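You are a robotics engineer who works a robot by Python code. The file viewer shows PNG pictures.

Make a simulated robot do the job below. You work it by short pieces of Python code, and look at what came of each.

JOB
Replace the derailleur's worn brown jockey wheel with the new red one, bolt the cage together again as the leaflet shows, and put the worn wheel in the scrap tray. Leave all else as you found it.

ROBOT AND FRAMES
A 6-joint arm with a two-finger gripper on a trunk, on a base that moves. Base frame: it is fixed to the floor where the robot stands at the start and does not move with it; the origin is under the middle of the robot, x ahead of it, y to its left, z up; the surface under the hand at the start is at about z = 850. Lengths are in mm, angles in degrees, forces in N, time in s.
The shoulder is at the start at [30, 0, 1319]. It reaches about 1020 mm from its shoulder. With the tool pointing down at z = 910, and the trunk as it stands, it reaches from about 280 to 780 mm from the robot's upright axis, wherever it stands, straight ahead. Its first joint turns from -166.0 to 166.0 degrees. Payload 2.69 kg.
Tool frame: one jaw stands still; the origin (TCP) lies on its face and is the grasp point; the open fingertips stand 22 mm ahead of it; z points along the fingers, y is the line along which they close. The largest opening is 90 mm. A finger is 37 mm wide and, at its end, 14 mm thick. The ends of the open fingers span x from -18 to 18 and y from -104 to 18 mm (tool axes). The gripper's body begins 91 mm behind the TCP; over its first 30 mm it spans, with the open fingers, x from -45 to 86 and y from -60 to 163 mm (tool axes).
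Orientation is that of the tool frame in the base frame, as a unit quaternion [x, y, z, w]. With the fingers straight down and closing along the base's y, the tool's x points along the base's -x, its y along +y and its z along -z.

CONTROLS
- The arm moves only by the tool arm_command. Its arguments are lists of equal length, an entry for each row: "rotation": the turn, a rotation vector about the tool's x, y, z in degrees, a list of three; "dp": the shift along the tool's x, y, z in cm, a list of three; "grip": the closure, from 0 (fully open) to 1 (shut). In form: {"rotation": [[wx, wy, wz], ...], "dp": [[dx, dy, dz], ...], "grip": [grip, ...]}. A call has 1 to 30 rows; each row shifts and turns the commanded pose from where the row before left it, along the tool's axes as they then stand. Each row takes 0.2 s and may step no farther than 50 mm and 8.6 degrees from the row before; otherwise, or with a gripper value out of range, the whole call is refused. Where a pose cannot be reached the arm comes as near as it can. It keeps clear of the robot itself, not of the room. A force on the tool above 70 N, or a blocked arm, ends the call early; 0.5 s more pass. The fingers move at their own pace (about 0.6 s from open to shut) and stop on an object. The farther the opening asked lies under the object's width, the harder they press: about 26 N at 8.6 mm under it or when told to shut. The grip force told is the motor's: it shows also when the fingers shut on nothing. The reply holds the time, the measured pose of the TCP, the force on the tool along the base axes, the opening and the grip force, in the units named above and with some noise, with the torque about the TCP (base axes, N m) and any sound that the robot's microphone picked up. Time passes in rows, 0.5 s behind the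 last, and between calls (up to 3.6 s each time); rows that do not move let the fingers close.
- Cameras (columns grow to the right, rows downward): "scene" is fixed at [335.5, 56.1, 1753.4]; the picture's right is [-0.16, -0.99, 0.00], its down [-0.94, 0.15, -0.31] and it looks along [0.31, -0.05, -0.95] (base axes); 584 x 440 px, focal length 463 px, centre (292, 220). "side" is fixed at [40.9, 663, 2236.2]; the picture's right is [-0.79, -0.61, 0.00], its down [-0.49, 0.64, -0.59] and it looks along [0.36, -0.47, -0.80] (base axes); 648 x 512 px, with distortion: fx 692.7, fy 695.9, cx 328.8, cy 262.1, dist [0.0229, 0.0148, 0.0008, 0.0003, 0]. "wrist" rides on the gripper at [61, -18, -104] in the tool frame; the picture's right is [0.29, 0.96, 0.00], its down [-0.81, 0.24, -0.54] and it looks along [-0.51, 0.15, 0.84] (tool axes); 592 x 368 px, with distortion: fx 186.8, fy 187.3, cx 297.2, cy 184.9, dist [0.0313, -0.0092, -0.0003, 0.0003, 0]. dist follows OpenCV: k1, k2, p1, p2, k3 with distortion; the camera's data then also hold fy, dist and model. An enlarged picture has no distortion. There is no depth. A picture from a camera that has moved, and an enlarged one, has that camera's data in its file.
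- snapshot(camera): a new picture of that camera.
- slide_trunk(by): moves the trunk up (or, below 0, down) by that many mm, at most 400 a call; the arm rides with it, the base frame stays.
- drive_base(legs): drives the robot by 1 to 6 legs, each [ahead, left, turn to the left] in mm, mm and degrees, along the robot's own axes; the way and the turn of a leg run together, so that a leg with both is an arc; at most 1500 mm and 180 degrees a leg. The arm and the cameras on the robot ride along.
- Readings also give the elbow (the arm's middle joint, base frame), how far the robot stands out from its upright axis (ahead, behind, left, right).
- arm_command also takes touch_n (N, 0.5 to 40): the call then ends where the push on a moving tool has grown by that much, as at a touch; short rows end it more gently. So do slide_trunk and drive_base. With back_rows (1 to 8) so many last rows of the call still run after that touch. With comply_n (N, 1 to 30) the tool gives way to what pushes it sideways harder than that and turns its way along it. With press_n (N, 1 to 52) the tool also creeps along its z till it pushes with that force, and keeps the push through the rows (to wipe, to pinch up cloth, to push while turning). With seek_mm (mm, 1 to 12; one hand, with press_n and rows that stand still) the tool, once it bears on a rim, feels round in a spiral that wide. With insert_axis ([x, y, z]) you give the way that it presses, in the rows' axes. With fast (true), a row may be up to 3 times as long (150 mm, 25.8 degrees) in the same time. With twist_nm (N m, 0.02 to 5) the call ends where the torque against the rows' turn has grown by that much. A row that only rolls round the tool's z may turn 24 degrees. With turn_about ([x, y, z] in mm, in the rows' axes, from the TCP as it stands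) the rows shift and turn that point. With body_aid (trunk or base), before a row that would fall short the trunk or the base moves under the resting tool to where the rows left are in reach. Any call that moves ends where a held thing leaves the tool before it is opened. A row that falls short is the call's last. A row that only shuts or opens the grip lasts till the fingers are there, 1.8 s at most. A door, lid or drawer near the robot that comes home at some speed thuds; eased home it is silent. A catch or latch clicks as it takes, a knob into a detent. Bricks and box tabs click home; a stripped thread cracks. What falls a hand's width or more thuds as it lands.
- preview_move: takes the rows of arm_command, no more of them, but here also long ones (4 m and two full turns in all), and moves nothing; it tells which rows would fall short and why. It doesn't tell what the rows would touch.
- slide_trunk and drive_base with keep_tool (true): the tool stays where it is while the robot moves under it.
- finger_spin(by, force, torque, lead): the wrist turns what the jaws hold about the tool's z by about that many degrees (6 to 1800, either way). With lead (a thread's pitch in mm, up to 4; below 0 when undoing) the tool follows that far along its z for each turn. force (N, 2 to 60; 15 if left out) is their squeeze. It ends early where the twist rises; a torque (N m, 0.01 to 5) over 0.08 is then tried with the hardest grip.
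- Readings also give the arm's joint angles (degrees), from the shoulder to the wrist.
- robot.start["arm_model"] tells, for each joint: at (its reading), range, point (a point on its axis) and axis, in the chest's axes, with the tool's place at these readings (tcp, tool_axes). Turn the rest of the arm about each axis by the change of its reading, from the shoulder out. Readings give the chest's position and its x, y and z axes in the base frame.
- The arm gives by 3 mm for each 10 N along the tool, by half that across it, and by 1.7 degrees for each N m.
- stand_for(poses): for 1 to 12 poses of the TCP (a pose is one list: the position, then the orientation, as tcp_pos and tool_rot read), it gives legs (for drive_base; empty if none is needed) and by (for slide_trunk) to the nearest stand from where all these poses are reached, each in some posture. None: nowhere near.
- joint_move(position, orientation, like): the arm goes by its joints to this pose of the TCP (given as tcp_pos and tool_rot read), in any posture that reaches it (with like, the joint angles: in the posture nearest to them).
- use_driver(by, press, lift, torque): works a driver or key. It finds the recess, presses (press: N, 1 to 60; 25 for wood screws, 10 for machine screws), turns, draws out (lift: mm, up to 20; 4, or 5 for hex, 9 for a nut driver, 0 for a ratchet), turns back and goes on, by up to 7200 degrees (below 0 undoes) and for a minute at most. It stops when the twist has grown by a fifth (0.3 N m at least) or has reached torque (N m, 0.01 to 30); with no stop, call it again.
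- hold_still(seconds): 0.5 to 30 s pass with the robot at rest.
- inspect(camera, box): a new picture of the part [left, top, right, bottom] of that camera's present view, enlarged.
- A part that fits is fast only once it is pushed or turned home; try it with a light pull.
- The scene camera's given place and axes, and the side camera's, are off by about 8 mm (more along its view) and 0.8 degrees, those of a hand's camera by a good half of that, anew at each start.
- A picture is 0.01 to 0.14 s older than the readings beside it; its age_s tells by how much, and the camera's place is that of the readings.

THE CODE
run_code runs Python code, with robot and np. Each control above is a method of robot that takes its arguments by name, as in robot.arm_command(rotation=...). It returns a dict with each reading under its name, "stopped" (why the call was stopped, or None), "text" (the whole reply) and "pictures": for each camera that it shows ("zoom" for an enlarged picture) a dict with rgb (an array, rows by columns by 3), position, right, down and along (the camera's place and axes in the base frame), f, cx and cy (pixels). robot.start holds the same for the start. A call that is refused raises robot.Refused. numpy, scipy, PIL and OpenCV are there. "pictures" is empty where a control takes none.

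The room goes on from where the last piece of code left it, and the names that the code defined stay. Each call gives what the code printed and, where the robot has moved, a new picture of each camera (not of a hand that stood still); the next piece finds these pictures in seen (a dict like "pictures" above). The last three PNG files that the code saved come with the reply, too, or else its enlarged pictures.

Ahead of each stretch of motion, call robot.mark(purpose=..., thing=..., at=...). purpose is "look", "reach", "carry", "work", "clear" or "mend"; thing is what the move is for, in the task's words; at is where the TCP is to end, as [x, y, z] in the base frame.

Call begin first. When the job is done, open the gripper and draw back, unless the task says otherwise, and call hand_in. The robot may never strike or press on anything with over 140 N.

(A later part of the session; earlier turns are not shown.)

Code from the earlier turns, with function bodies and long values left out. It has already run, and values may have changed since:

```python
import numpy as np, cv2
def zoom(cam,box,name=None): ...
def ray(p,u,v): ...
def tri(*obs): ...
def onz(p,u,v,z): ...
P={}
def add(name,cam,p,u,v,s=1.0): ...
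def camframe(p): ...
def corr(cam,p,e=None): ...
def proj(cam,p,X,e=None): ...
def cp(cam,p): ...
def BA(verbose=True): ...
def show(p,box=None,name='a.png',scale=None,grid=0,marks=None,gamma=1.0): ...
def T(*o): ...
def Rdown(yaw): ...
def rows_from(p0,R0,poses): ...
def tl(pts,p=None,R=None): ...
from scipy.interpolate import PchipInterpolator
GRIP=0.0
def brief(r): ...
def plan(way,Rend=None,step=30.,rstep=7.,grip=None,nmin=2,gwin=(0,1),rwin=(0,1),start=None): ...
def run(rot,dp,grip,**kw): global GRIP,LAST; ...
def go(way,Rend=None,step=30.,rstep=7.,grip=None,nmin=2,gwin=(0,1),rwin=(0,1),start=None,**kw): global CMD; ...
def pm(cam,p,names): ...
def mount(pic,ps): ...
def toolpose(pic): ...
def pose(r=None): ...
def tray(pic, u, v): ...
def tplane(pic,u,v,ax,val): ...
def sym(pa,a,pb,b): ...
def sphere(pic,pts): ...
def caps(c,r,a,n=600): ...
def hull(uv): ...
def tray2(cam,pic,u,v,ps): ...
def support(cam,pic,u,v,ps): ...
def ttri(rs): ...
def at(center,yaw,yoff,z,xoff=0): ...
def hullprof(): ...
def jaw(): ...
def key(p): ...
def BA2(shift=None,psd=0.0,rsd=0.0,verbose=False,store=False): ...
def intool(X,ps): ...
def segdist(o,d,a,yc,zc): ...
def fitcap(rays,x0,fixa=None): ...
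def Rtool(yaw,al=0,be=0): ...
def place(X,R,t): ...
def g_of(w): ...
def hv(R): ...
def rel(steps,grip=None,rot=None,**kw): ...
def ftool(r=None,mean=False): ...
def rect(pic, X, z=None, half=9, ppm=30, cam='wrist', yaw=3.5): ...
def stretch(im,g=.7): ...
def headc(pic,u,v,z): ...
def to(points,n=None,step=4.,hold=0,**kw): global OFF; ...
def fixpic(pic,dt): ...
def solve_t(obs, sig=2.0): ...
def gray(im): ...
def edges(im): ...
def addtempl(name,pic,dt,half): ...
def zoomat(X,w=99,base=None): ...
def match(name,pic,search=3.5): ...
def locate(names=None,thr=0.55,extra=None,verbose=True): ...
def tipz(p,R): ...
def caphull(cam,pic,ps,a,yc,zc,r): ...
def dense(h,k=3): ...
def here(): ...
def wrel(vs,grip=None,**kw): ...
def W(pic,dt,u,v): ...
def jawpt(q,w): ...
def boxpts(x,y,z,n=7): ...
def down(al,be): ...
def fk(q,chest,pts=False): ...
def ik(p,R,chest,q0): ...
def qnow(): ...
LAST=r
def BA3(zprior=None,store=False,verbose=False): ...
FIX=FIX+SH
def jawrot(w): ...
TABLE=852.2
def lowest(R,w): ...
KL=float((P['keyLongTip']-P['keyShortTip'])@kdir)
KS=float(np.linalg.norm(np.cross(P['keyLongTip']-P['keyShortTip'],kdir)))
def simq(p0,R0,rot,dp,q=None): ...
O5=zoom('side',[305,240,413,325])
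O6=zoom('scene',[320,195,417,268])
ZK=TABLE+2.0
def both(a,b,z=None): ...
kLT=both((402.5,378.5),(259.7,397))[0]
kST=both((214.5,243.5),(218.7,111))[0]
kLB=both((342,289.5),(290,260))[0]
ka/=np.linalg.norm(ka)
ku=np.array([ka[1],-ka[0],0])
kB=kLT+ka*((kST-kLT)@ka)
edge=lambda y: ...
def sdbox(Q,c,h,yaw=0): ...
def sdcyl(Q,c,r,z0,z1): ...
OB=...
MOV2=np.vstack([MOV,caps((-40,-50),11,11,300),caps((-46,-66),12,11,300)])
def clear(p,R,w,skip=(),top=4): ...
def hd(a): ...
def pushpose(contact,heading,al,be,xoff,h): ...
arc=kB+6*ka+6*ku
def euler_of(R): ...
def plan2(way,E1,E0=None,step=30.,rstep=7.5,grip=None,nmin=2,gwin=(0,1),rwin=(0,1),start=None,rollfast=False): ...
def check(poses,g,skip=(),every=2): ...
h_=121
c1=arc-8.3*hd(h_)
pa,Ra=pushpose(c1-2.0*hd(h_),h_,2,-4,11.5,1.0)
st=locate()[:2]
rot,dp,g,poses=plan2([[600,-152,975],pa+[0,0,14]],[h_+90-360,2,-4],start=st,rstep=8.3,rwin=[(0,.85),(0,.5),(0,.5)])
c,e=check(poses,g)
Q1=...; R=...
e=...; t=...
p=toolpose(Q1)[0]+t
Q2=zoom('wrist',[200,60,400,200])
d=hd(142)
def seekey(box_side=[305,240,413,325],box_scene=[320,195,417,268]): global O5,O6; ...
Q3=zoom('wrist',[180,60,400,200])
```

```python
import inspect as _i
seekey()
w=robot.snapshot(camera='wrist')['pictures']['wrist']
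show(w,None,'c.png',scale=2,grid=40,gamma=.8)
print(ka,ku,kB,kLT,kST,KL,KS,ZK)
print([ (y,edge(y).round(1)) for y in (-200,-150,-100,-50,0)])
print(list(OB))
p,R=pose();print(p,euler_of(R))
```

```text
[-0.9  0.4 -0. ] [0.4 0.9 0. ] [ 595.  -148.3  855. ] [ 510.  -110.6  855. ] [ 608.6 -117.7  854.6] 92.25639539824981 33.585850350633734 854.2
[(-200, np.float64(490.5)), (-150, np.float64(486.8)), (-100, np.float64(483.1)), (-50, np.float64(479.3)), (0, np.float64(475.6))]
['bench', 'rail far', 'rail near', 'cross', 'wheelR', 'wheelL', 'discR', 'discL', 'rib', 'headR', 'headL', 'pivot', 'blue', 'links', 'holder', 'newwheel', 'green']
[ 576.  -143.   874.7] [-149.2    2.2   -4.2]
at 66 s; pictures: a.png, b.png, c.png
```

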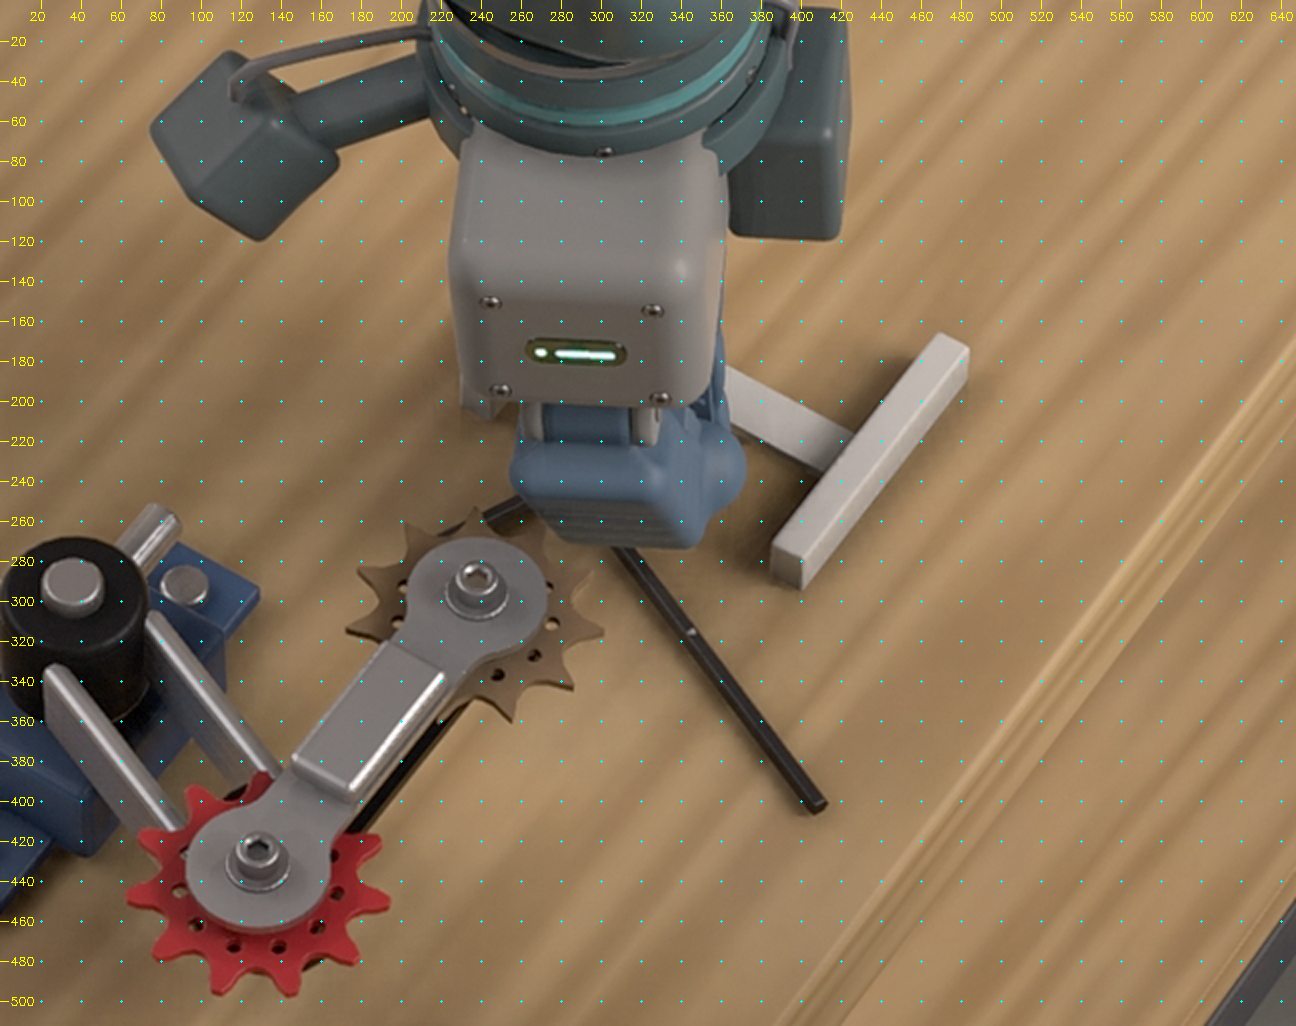

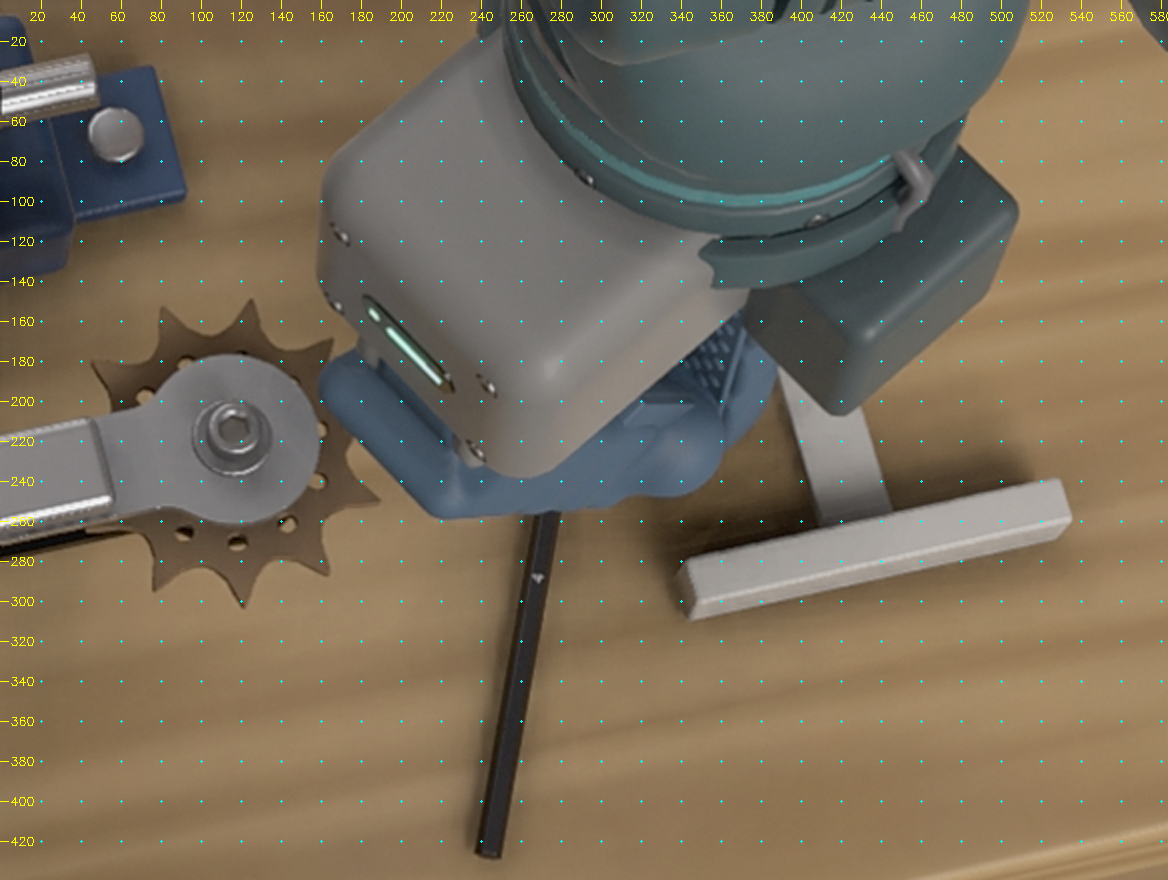

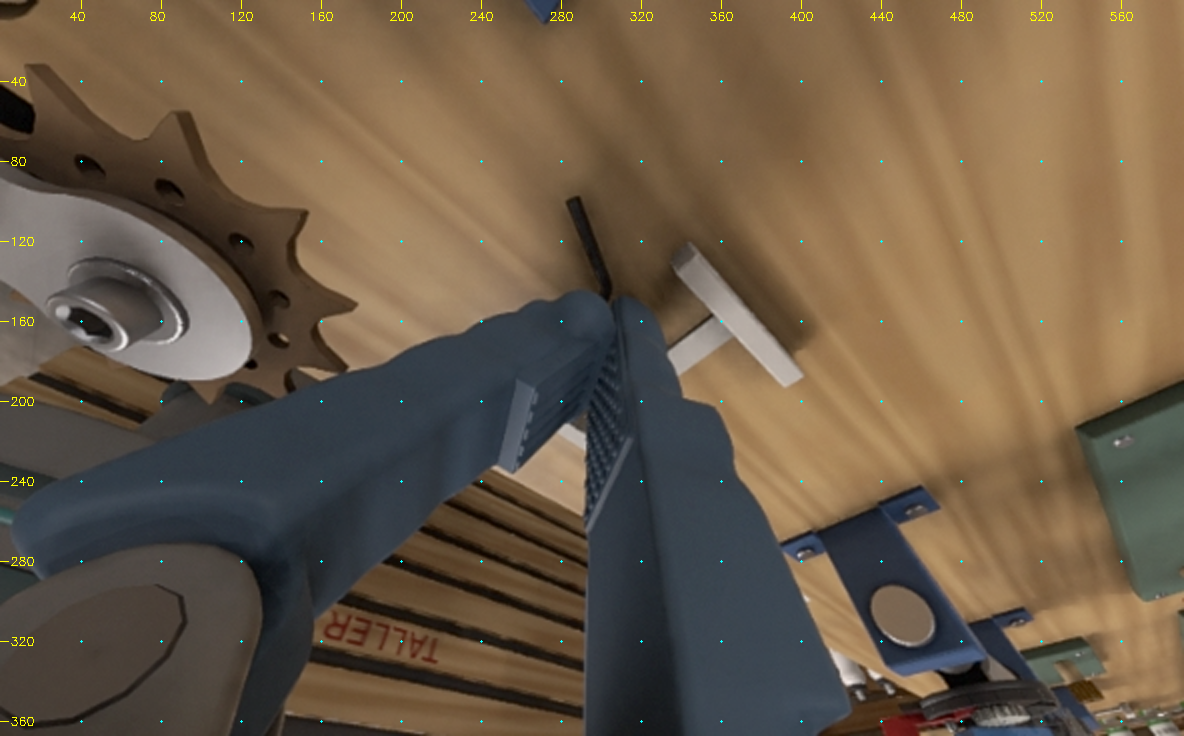

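```python
LT,e1=both((409,403),(243.5,427));LB,e2=both((345,315),(268.5,288));print(LT,e1,LB,e2)
for cam,pic,uv in [('side',O5,(409,403)),('scene',O6,(243.5,427)),('side',O5,(345,315)),('scene',O6,(268.5,288))]:
    print(cam,onz(cp(cam,pic),*uv,ZK+0.5))
s=robot.snapshot(camera='scene')['pictures']['scene'];d=robot.snapshot(camera='side')['pictures']['side']
show(s,None,'a.png',scale=2,grid=40);show(d,None,'b.png',scale=2,grid=40)
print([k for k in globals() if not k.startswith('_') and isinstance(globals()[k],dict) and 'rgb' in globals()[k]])
```

```text
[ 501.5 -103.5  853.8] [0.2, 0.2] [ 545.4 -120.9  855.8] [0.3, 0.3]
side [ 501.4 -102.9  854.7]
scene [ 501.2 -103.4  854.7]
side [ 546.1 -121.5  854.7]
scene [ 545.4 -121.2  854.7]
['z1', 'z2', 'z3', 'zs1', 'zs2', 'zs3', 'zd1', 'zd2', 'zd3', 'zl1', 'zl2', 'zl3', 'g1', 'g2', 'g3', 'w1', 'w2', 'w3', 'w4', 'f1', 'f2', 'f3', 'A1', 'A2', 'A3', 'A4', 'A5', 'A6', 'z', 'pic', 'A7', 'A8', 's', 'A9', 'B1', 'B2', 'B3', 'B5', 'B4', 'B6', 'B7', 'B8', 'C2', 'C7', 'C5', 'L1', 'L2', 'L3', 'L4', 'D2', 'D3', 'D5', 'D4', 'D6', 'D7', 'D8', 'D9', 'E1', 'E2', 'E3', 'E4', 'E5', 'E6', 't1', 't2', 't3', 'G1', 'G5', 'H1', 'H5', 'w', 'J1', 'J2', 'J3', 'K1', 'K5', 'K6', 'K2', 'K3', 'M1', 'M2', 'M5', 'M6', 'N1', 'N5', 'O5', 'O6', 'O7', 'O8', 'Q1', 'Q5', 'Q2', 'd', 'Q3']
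at 66 s; pictures: a.png, b.png
```

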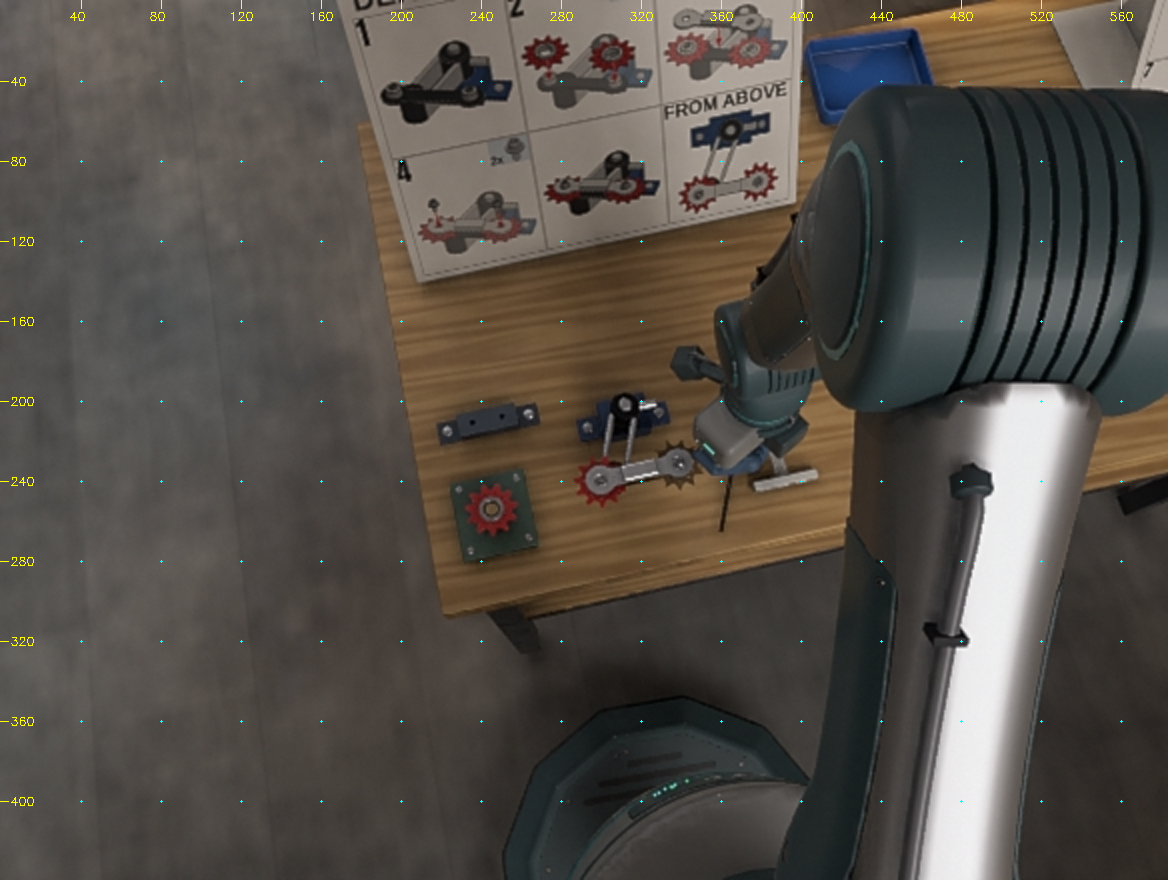

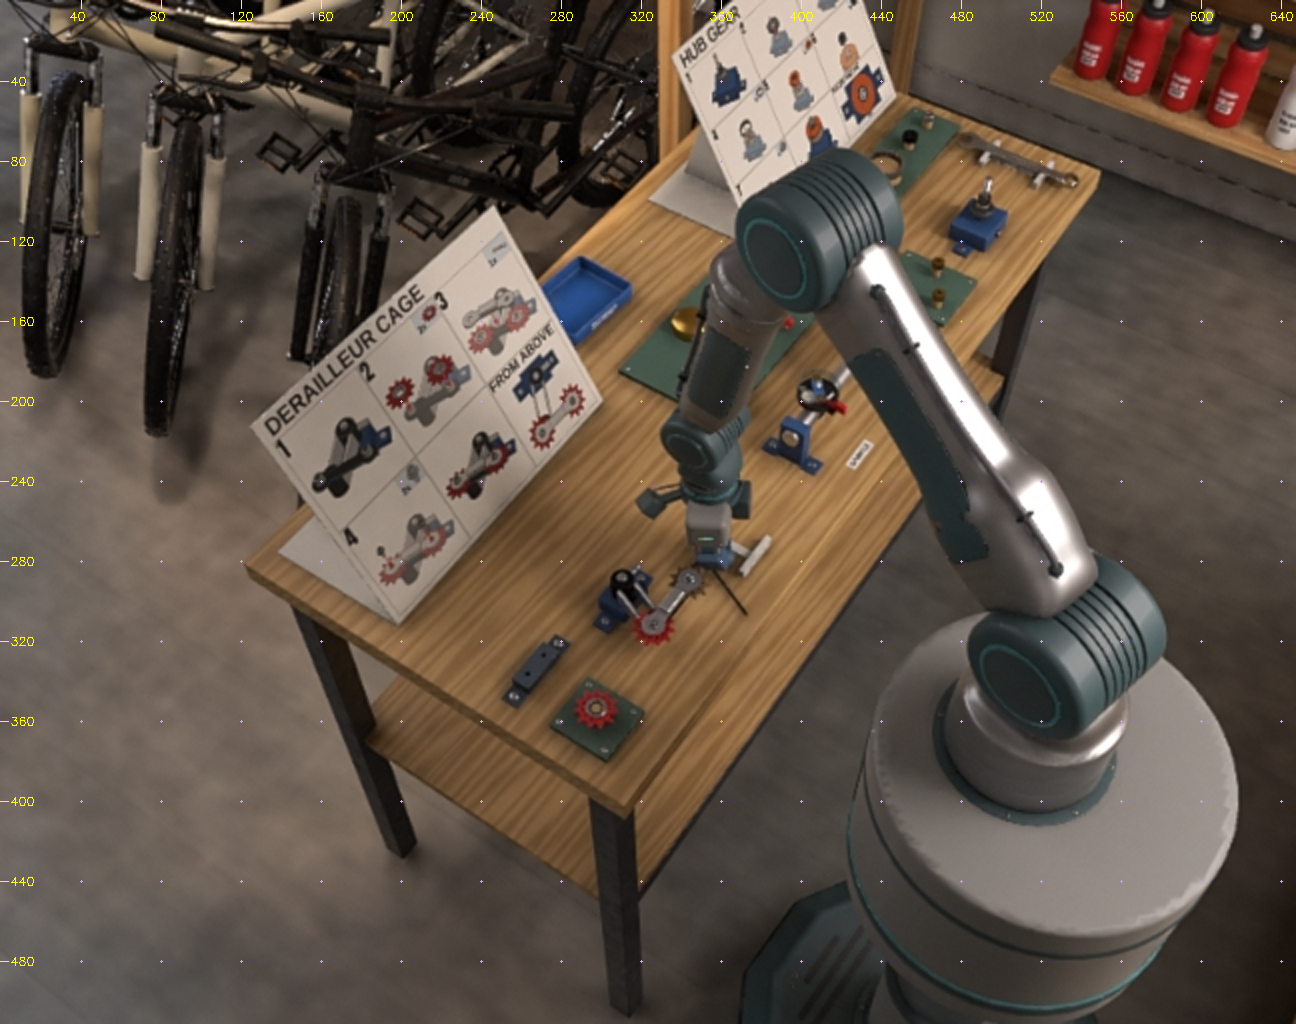

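```python
LT=np.array([501.3,-103.2,ZK]);ka=hd(157.8);ku=hd(67.8);kB=LT-KL*ka;kST=kB+KS*ku
print(kB,kST)
def segd(Q,a,b):
    d=b-a;t=np.clip((Q-a)@d/(d@d),0,1);return np.linalg.norm(Q-a-t[:,None]*d,axis=1)
def keyd(p,R,w,B=None,a=None,u=None):
    B=kB if B is None else B;a=ka if a is None else a;u=ku if u is None else u
    Q=p+R.apply(np.vstack([FIX,jawpt(MOV2,w)]))
    return min(segd(Q,B,B+KL*a).min(),segd(Q,B,B+KS*u).min())-2.3
pt,Rt,tt=locate(['blueR','pivot','boltR','boltL'])
print(pt,euler_of(Rt),keyd(pt,Rt,0.5))
for be in (0,3,6,10):
  for al in (2,5):
    for hh in (166,170):
        p1,R1=pushpose(kB+16*ku-5*ka,157.8,al,be,0,0.8)
        cl=[clear(p1+hd(hh)*s,R1,0.5,('bench',),2) for s in np.arange(0,58,4)]
        print(be,al,hh,sorted(set(sum(cl,[])))[:1],[min(c[0] for c in sum(cl,[]) if c[2]==n) for n in set(c[2] for c in sum(cl,[]))],set(c[2] for c in sum(cl,[])))
```

```text
[ 586.7 -138.1  854.2] [ 599.4 -107.   854.2]
fix [0. 0. 0.] [] []
[ 576.  -143.   874.7] [-149.2    2.2   -4.2] -0.9440780296731655
0 2 166 [(-0.5, 'fix', 'rail far')] [0.6, 11.4, -0.5, 7.5] {'wheelR', 'rail near', 'rail far', 'discR'}
0 2 170 [(-0.5, 'fix', 'rail far')] [1.7, 7.5, -0.5, 8.4] {'wheelR', 'rail near', 'rail far', 'discR'}
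0 5 166 [(-0.4, 'mov', 'wheelR')] [-0.4, 11.5, -0.2, 6.6] {'wheelR', 'rail near', 'rail far', 'discR'}
0 5 170 [(-0.2, 'fix', 'rail far')] [-0.1, 7.6, -0.2, 7.1] {'wheelR', 'rail near', 'rail far', 'discR'}
3 2 166 [(-0.4, 'fix', 'rail far')] [2.2, 11.0, -0.4, 11.1] {'wheelR', 'rail near', 'rail far', 'discR'}
3 2 170 [(-0.4, 'fix', 'rail far')] [3.5, 7.1, -0.4, 12.3] {'wheelR', 'rail near', 'rail far', 'discR'}
3 5 166 [(-0.1, 'fix', 'rail far')] [2.8, 11.1, -0.1, 10.5] {'wheelR', 'rail near', 'rail far', 'discR'}
3 5 170 [(-0.1, 'fix', 'rail far')] [3.2, 7.2, -0.1, 11.3] {'wheelR', 'rail near', 'rail far', 'discR'}
6 2 166 [(-0.3, 'fix', 'rail far')] [4.3, 10.6, -0.3, 13.7] {'wheelR', 'rail near', 'rail far', 'discR'}
6 2 170 [(-0.3, 'fix', 'rail far')] [5.7, 6.7, -0.3, 15.2] {'wheelR', 'rail near', 'rail far', 'discR'}
6 5 166 [(-0.0, 'fix', 'rail far')] [4.6, 10.7, -0.0, 13.4] {'wheelR', 'rail near', 'rail far', 'discR'}
6 5 170 [(-0.0, 'fix', 'rail far')] [5.7, 6.8, -0.0, 14.7] {'wheelR', 'rail near', 'rail far', 'discR'}
10 2 166 [(-0.2, 'fix', 'rail far')] [7.9, 10.2, -0.2] {'wheelR', 'rail near', 'rail far'}
10 2 170 [(-0.2, 'fix', 'rail far')] [9.1, 6.3, -0.2] {'wheelR', 'rail near', 'rail far'}
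10 5 166 [(0.0, 'fix', 'rail far')] [7.7, 10.3, 0.0] {'wheelR', 'rail near', 'rail far'}
10 5 170 [(0.0, 'fix', 'rail far')] [8.8, 6.4, 0.0] {'wheelR', 'rail near', 'rail far'}
at 66 s; pictures: 296_zoom.png
```

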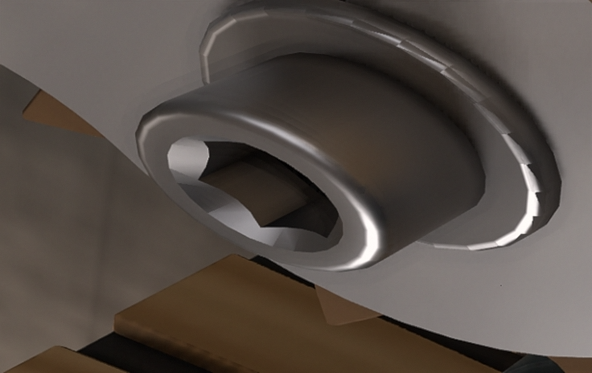

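```python
p0,R0=pose();print(intool(kB,(p0,R0)))
# wrist fix from the R bolt head in this close view
zb=zoomat(P['boltR']);t,e=solve_t([(zb,P['boltR'],257,197)]);print(t,e)
for s in (16,18,20):
  for gap in (3,4):
    p1,R1=pushpose(kB+s*ku-gap*ka,157.8,5,8,0,0.8)
    print(s,gap,p1,clear(p1,R1,.5,('bench',),3),round(keyd(p1,R1,.5),1))
p1,R1=pushpose(kB+18*ku-3.5*ka,157.8,5,8,0,0.8)
for off in ([0,0,0],[2,-2,0],[3,0,0],[4,-2,0]):
  for rw in ((0,1),(0,.8),(0.2,1)):
    mid=(p0+p1)/2+off
    rot,dp,g,poses=plan2([mid,p1],euler_of(R1),step=6,rstep=5,rwin=rw)
    print(off,rw,len(poses),np.round([keyd(p,R,.5) for p,R in poses],1),np.round([clear(p,R,.5,('bench',),1)[0][0] for p,R in poses],1),np.round([p[2]-lowest(R,1)[0]-TABLE for p,R in poses],1).min())
```

```text
[13.2  0.5 19.6]
[ 0.5 -0.6 -1. ] [0.]
16 3 [ 593.4 -126.5  875.7] [(1.8, 'fix', 'rail far'), (9.0, 'mov', 'wheelR'), (16.6, 'mov', 'discR')] 0.8
16 4 [ 594.4 -126.9  875.7] [(0.9, 'fix', 'rail far'), (9.3, 'mov', 'wheelR'), (16.9, 'mov', 'discR')] 1.8
18 3 [ 594.2 -124.7  875.7] [(1.3, 'fix', 'rail far'), (7.4, 'mov', 'wheelR'), (14.7, 'mov', 'discR')] 0.8
18 4 [ 595.1 -125.1  875.7] [(0.3, 'fix', 'rail far'), (7.7, 'mov', 'wheelR'), (15.0, 'mov', 'discR')] 1.8
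20 3 [ 595.  -122.8  875.7] [(1.5, 'fix', 'rail far'), (5.9, 'mov', 'wheelR'), (12.9, 'mov', 'discR')] 0.8
20 4 [ 595.9 -123.2  875.7] [(0.5, 'fix', 'rail far'), (6.2, 'mov', 'wheelR'), (13.2, 'mov', 'discR')] 1.8
[0, 0, 0] (0, 1) 10 [-1.5 -1.9 -2.2 -2.1 -1.9 -2.2 -2.1 -1.3  0.3  1.3] [4.2 3.7 3.2 3.1 3.4 4.  4.8 5.5 2.7 0.8] 0.7
[0, 0, 0] (0, 0.8) 13 [-1.3 -1.7 -2.1 -2.2 -2.1 -2.  -2.1 -1.8 -1.8 -0.6  0.1  0.8  1.3] [4.3 4.1 3.8 3.8 4.4 4.7 5.5 7.9 6.9 4.2 2.7 1.5 0.8] 0.6
[0, 0, 0] (0.2, 1) 13 [-1.3 -1.5 -1.7 -2.  -2.2 -2.1 -1.9 -2.  -2.  -1.9 -0.8  0.5  1.3] [4.2 3.6 3.1 2.6 2.1 2.  2.2 2.6 3.4 4.4 4.5 2.2 0.8] 0.5
[2, -2, 0] (0, 1) 10 [-1.3 -1.6 -2.2 -2.1 -2.1 -1.8 -0.9 -0.   0.9  1.3] [4.7 4.6 4.6 2.6 1.3 3.3 6.  4.5 2.2 0.8] 0.7
[2, -2, 0] (0, 0.8) 13 [-1.4 -1.7 -2.  -2.2 -1.9 -2.  -1.8 -0.9  0.1  0.9  1.2  1.3  1.3] [4.7 4.8 5.  4.8 3.1 2.  3.  6.6 5.4 3.1 2.  1.1 0.8] 0.6
[2, -2, 0] (0.2, 1) 13 [-1.3 -1.4 -1.6 -1.9 -2.1 -1.9 -2.  -2.1 -1.5 -0.6  0.2  1.   1.3] [4.6 4.5 4.3 3.8 3.3 1.5 0.8 2.5 4.6 5.3 3.7 1.9 0.8] 0.5
[3, 0, 0] (0, 1) 10 [-1.3 -1.7 -1.8 -2.2 -2.1 -2.2 -1.3 -0.3  0.8  1.3] [4.5 4.4 4.1 3.2 2.  3.8 5.6 4.7 2.3 0.8] 0.7
[3, 0, 0] (0, 0.8) 13 [-1.4 -1.6 -1.8 -1.8 -2.1 -2.2 -2.2 -1.4 -0.3  0.6  0.9  1.2  1.3] [4.6 4.6 4.6 4.8 3.5 2.7 3.6 7.1 5.7 3.3 2.1 1.2 0.8] 0.6
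[3, 0, 0] (0.2, 1) 13 [-1.3 -1.3 -1.5 -2.  -2.  -2.2 -1.9 -2.1 -1.9 -1.  -0.   0.9  1.3] [4.5 4.2 3.9 3.4 3.1 2.1 1.5 3.1 4.2 5.  3.9 2.  0.8] 0.5
[4, -2, 0] (0, 1) 10 [-1.3 -1.8 -2.2 -1.3 -1.  -0.4  0.2  0.7  1.3  1.3] [4.9 5.1 4.4 1.5 0.1 2.3 6.6 4.  1.9 0.8] 0.7
[4, -2, 0] (0, 0.8) 13 [-1.4 -1.7 -1.9 -2.  -1.4 -1.1 -0.4  0.4  1.2  1.7  1.7  1.6  1.3] [4.9 5.2 5.5 3.9 1.8 0.6 2.  5.6 4.7 2.5 1.6 1.  0.8] 0.6
[4, -2, 0] (0.2, 1) 13 [-1.3 -1.2 -1.1 -1.6 -1.8 -1.2 -1.  -0.8 -0.4  0.2  0.7  1.2  1.3] [ 4.8  4.9  4.9  4.5  2.2  0.2 -0.3  1.6  5.3  5.4  3.3  1.7  0.8] 0.5
at 66 s; pictures: 299_zoom.png
```

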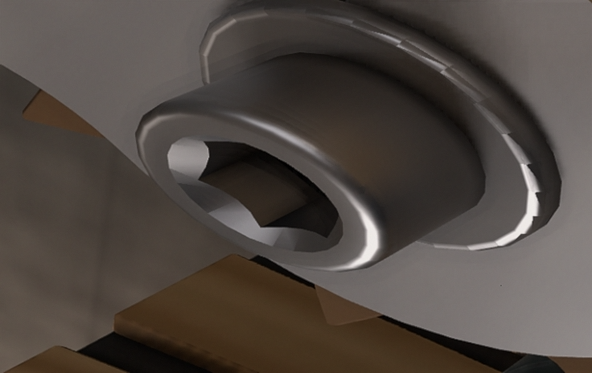

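```python
p1,R1=pushpose(kB+17*ku-1.5*ka,157.8,5,8,0,1.0)
mid=(p0+p1)/2+[1.5,-1.0,0.3]
E1=euler_of(R1)
rot,dp,g,poses=plan2([mid,p1],E1,step=6,rstep=5,rwin=(0,.85))
pe=p1+hd(167)*26
rot2,dp2,g2_,poses2=plan2([pe],E1,step=5,start=(p1,R1))
print(np.round([clear(p,R,.5,('bench',),1)[0][0] for p,R in poses+poses2],1))
check(poses+poses2,g+g2_,('bench',))
robot.mark(purpose='mend',thing='hex key',at=pe.tolist())
r=run(list(rot)+list(rot2),list(dp)+list(dp2),g+g2_,touch_n=8)
seekey([315,245,423,330],[320,205,417,278])
w=robot.snapshot(camera='wrist')['pictures']['wrist'];show(w,None,'c.png',scale=2,grid=40,gamma=.8)
```

```text
[4.6 4.6 4.4 4.7 4.  3.7 5.3 8.7 6.3 4.4 3.4 2.9 5.6 5.9 5.  4.7 5.  5.6 6.3]
rows 19 clear (3.4, 'fix', 'rail far', 10) ik err 0.0 end q [ 14.7  46.  126.3  75.6   7.6  22. ] min|j6| 7.0 max dq [ 0.6  0.2  0.8 15.9  1.8 20.8]
t 69.9 tcp [566.2, -119.6, 877.5] yaw -112.4 lean [7.29, 5.32] F [-0.2, 0.6, 1.6] M [-0.01, 0.0, -0.01] w 0.5 gf 5.0 j7 21.2 stop: None
    ["joints allow a turn about the tool's z of: [160.0, -200.0]"]
at 70 s; pictures: scene, wrist, side, a.png, b.png, c.png
```

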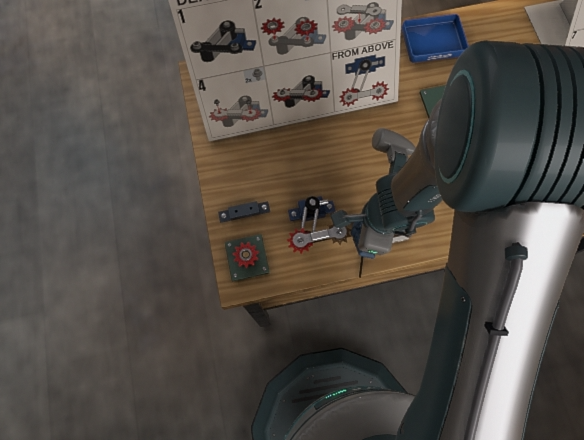

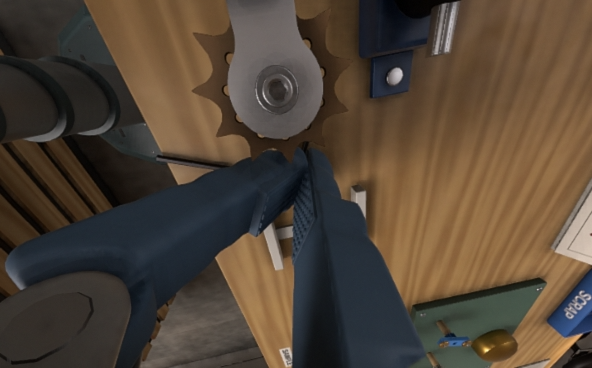

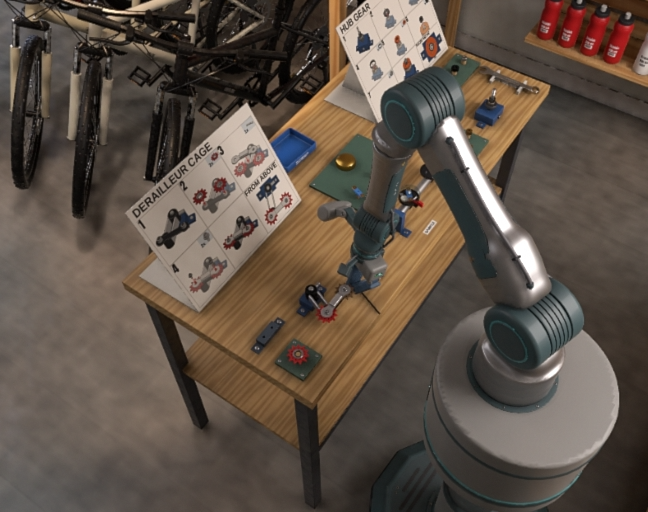

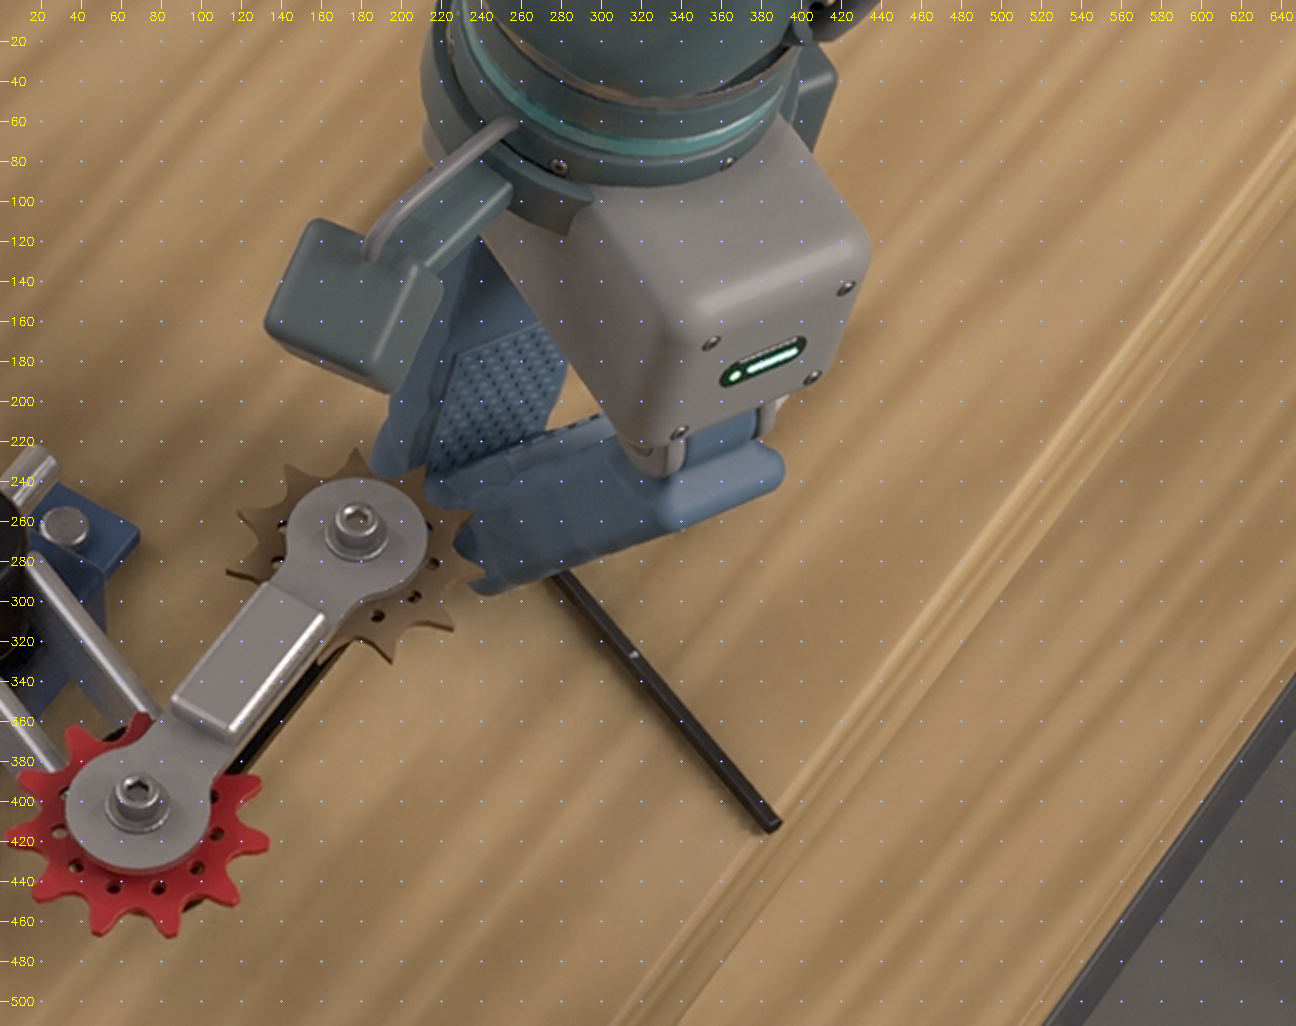

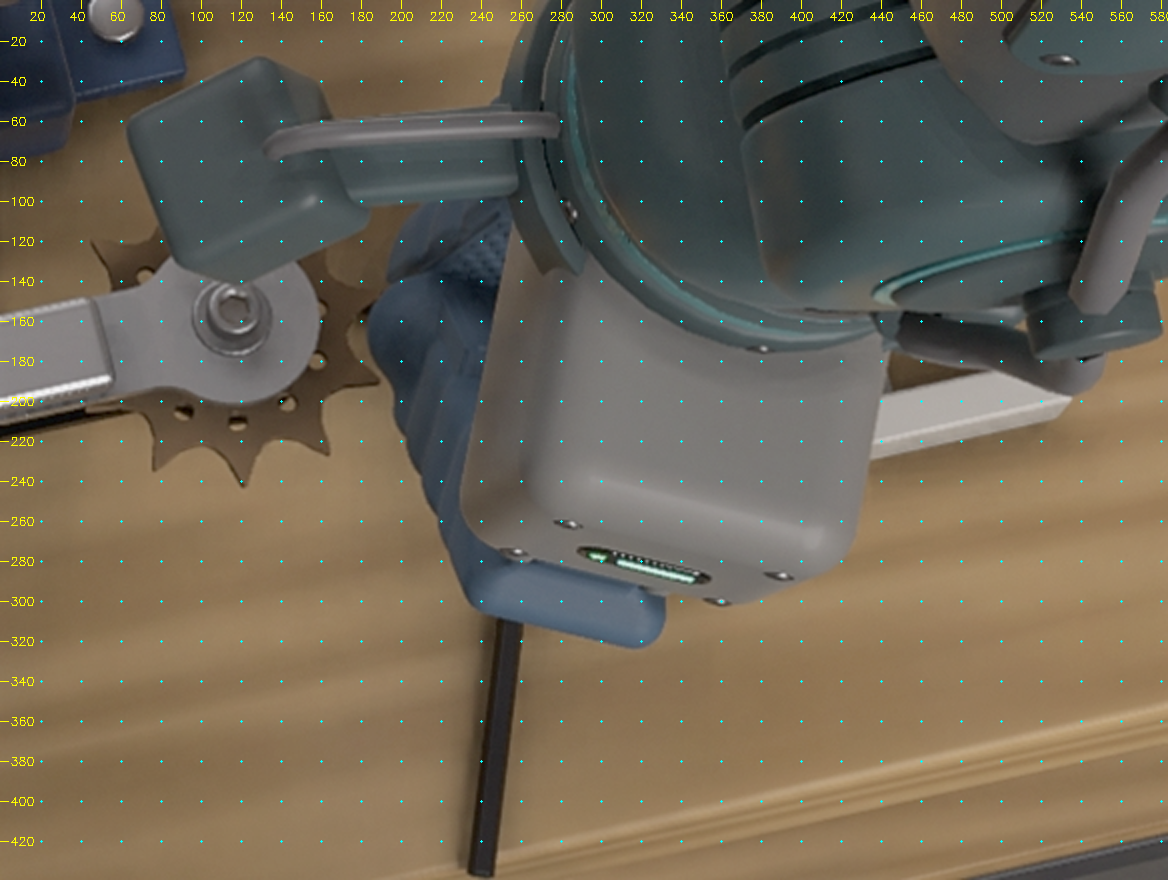

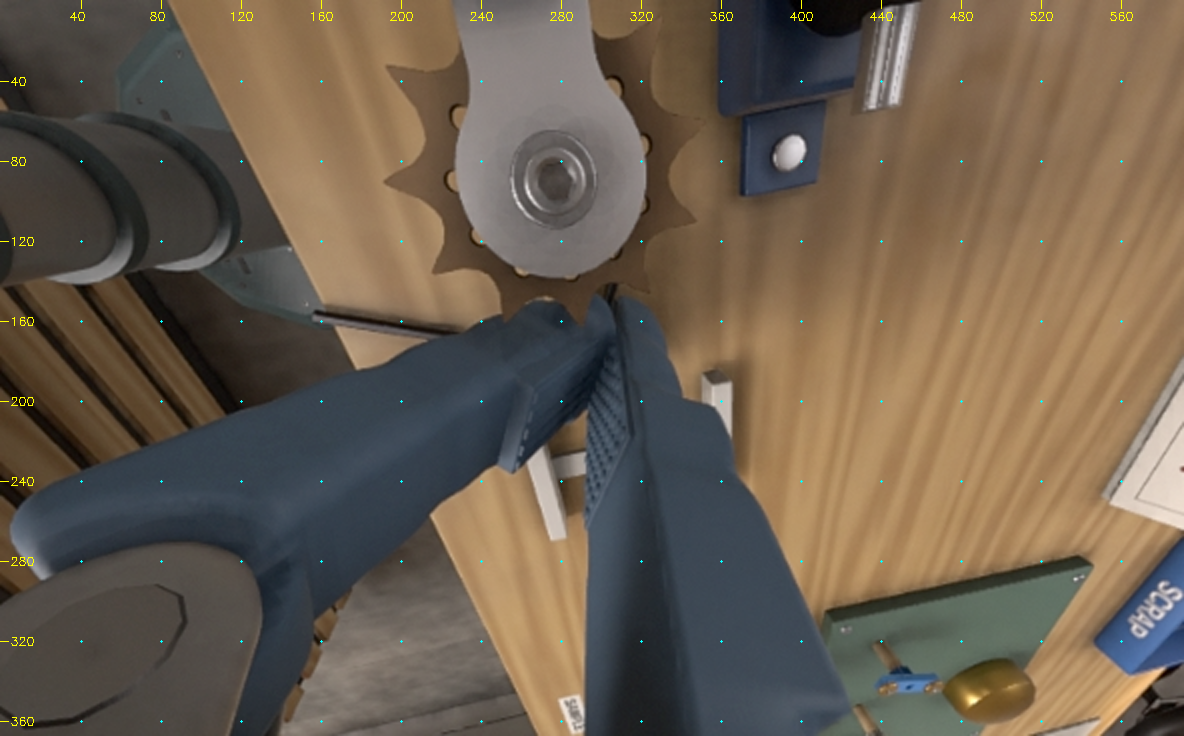

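```python
for cam,pic,uv in [('side',O5,(386.5,413)),('scene',O6,(240,437)),('side',O5,(316.5,326.5))]:
    print(cam,onz(cp(cam,pic),*uv,ZK+0.5))
pt,Rt,tt=locate(['blueR','pivot','boltR']);print(pt,euler_of(Rt),pt[2]-lowest(Rt,1)[0]-TABLE)
S1=zoomat(P['boltR']);show(S1,None,'a.png',scale=2,grid=20,gamma=.7,marks=[(proj('wrist',S1,P['boltR']),(255,0,0))])
S2=zoom('wrist',[130,130,229,192]);show(S2,None,'b.png',scale=2,grid=20,gamma=.7)
S3=zoom('wrist',[255,115,354,177]);show(S3,None,'c.png',scale=2,grid=20,gamma=.6)
```

```text
side [479.1 -96.8 854.7]
scene [478.8 -97.5 854.7]
side [ 524.6 -113.2  854.7]
fix [-0.4  0.9 -0.3] [('blueR', 0.63)] [0.]
[ 567.1 -118.5  876.9] [-112.4    4.8    7.8] 2.000042411344225
at 70 s; pictures: a.png, b.png, c.png
```

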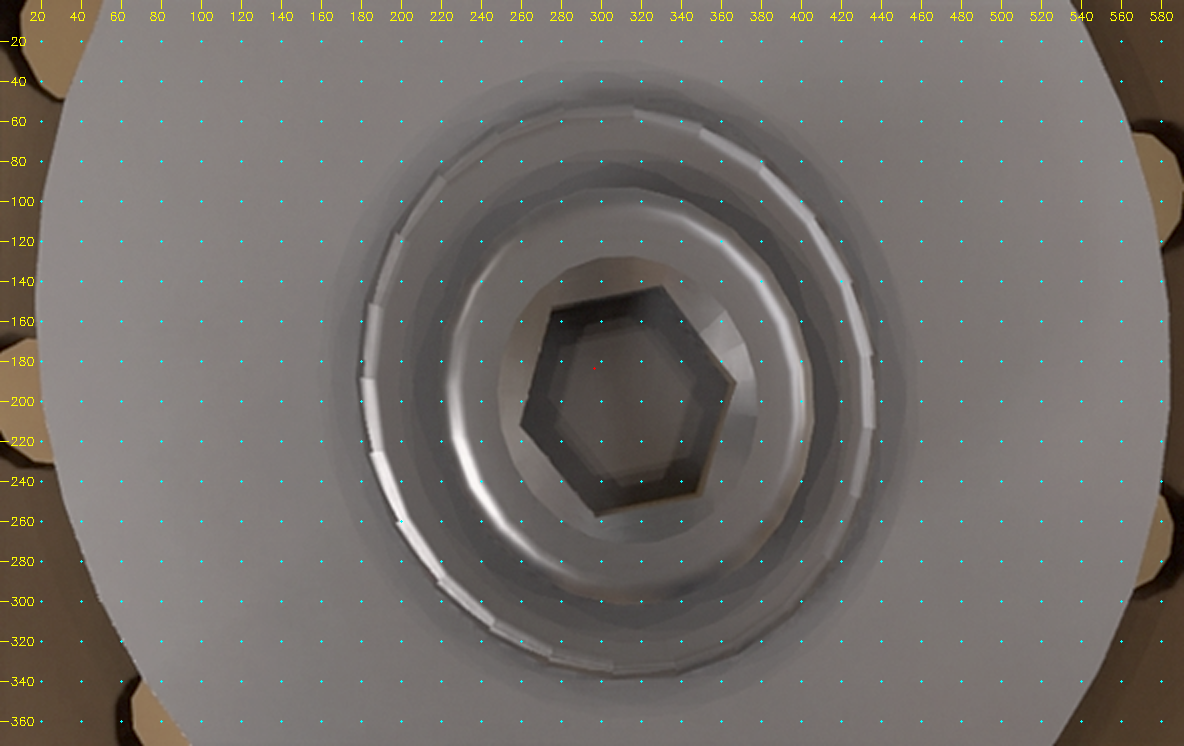

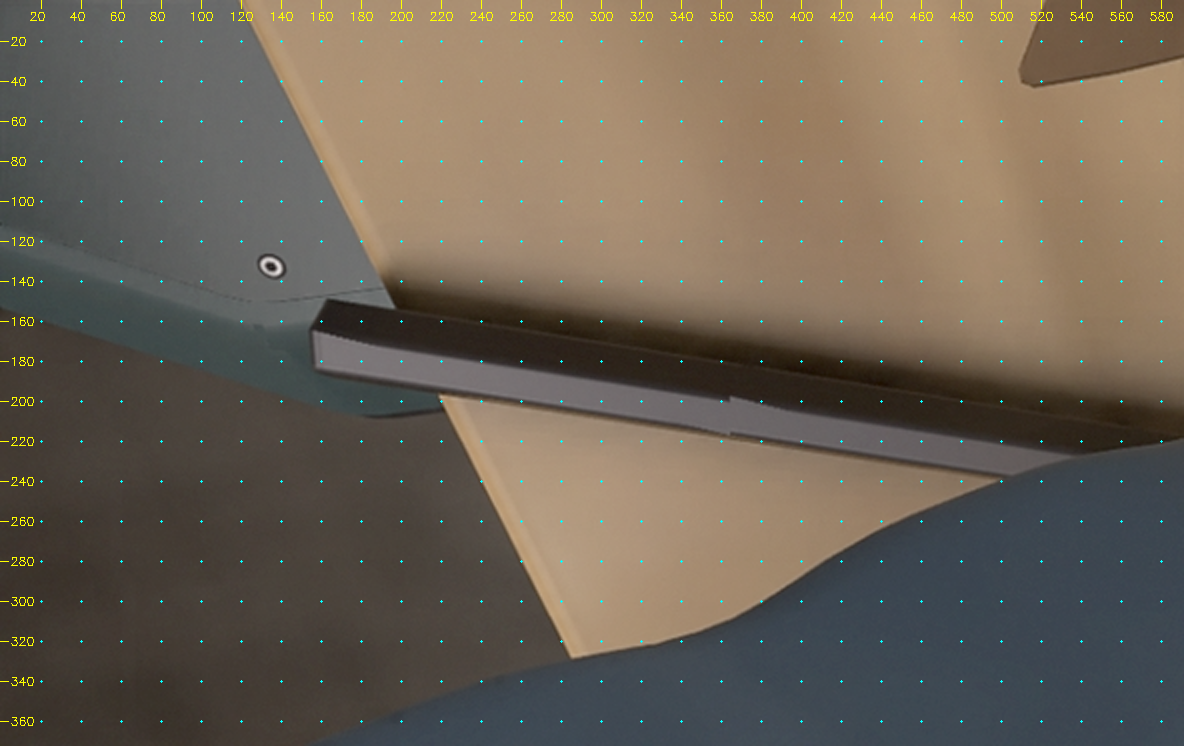

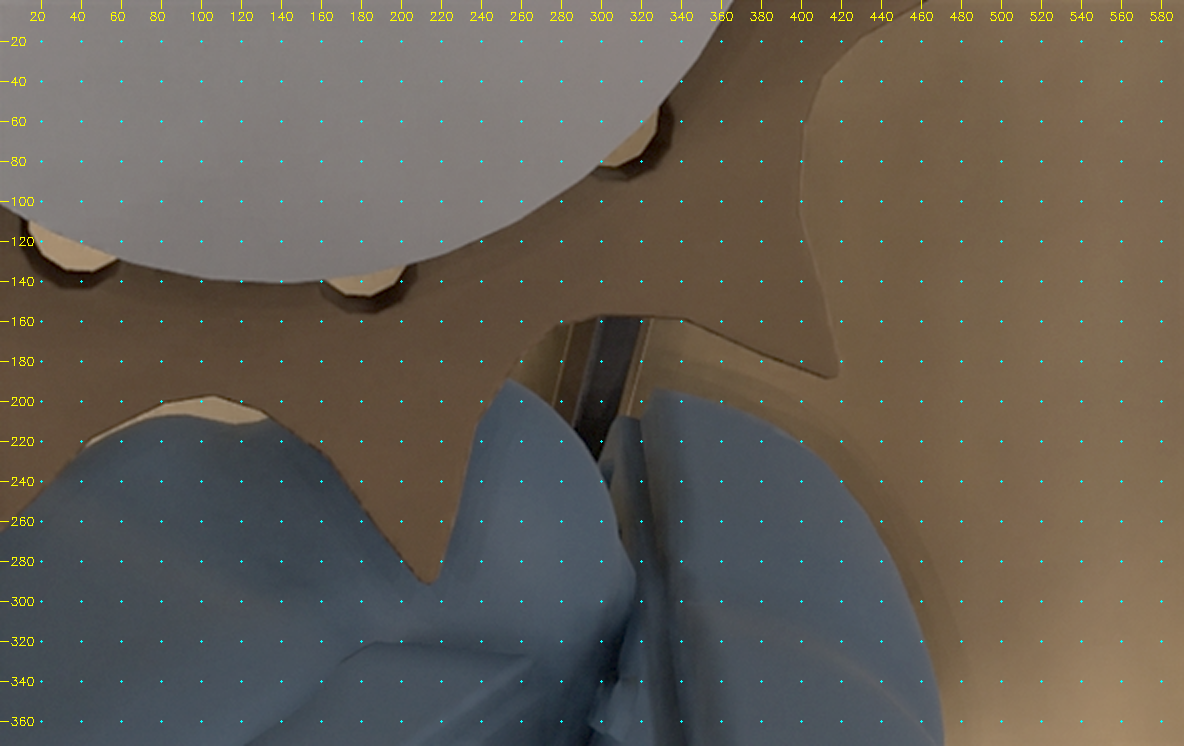

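```python
hx=[(331,143),(367,191),(349,246),(298,257),(260,212),(275,154)]
t_,e=solve_t([(S1,P['boltR'],314,198.5)]);S1f=fixpic(S1,t_);print(t_)
Hx=np.array([onz(cp('wrist',S1f),*u,P['boltR'][2]-0.5) for u in hx]);c=Hx.mean(0)
angs=np.degrees(np.arctan2(*(Hx-c)[:,[1,0]].T));print(c,angs%60,np.linalg.norm(Hx-c,axis=1))
HEXR=float(np.mean(angs%60))
addtempl('boltR',S1,t_,7)
p0,R0=pose();pe=p0+hd(166)*29+[0,0,-0.8]
rot,dp,g,poses=plan2([pe],euler_of(R0),step=5)
check(poses,g,('bench',))
robot.mark(purpose='mend',thing='hex key',at=pe.tolist())
r=run(rot,dp,g,touch_n=8)
seekey([325,255,433,340],[320,220,417,293])
w=robot.snapshot(camera='wrist')['pictures']['wrist'];show(w,None,'c.png',scale=2,grid=40,gamma=.8)
```

```text
[-0.7  0.6 -0. ]
[559.8 -66.9 924.3] [3.4 3.9 4.1 4.7 4.6 5.1] [2.4 2.4 2.4 2.4 2.4 2.4]
rows 8 clear (6.3, 'mov', 'wheelR', 0) ik err 0.0 end q [ 14.6  45.  130.9 102.2   7.3  -4.5] min|j6| 7.0 max dq [0.  0.1 0.7 4.7 0.1 4.8]
t 71.8 tcp [539.2, -113.5, 877.3] yaw -112.5 lean [7.46, 5.29] F [1.3, -1.0, 3.3] M [-0.03, -0.04, 0.03] w 0.5 gf 5.4 j7 -9.7 stop: None
    ["joints allow a turn about the tool's z of: [190.0, -170.0]"]
at 72 s; pictures: scene, wrist, side, a.png, b.png, c.png
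```

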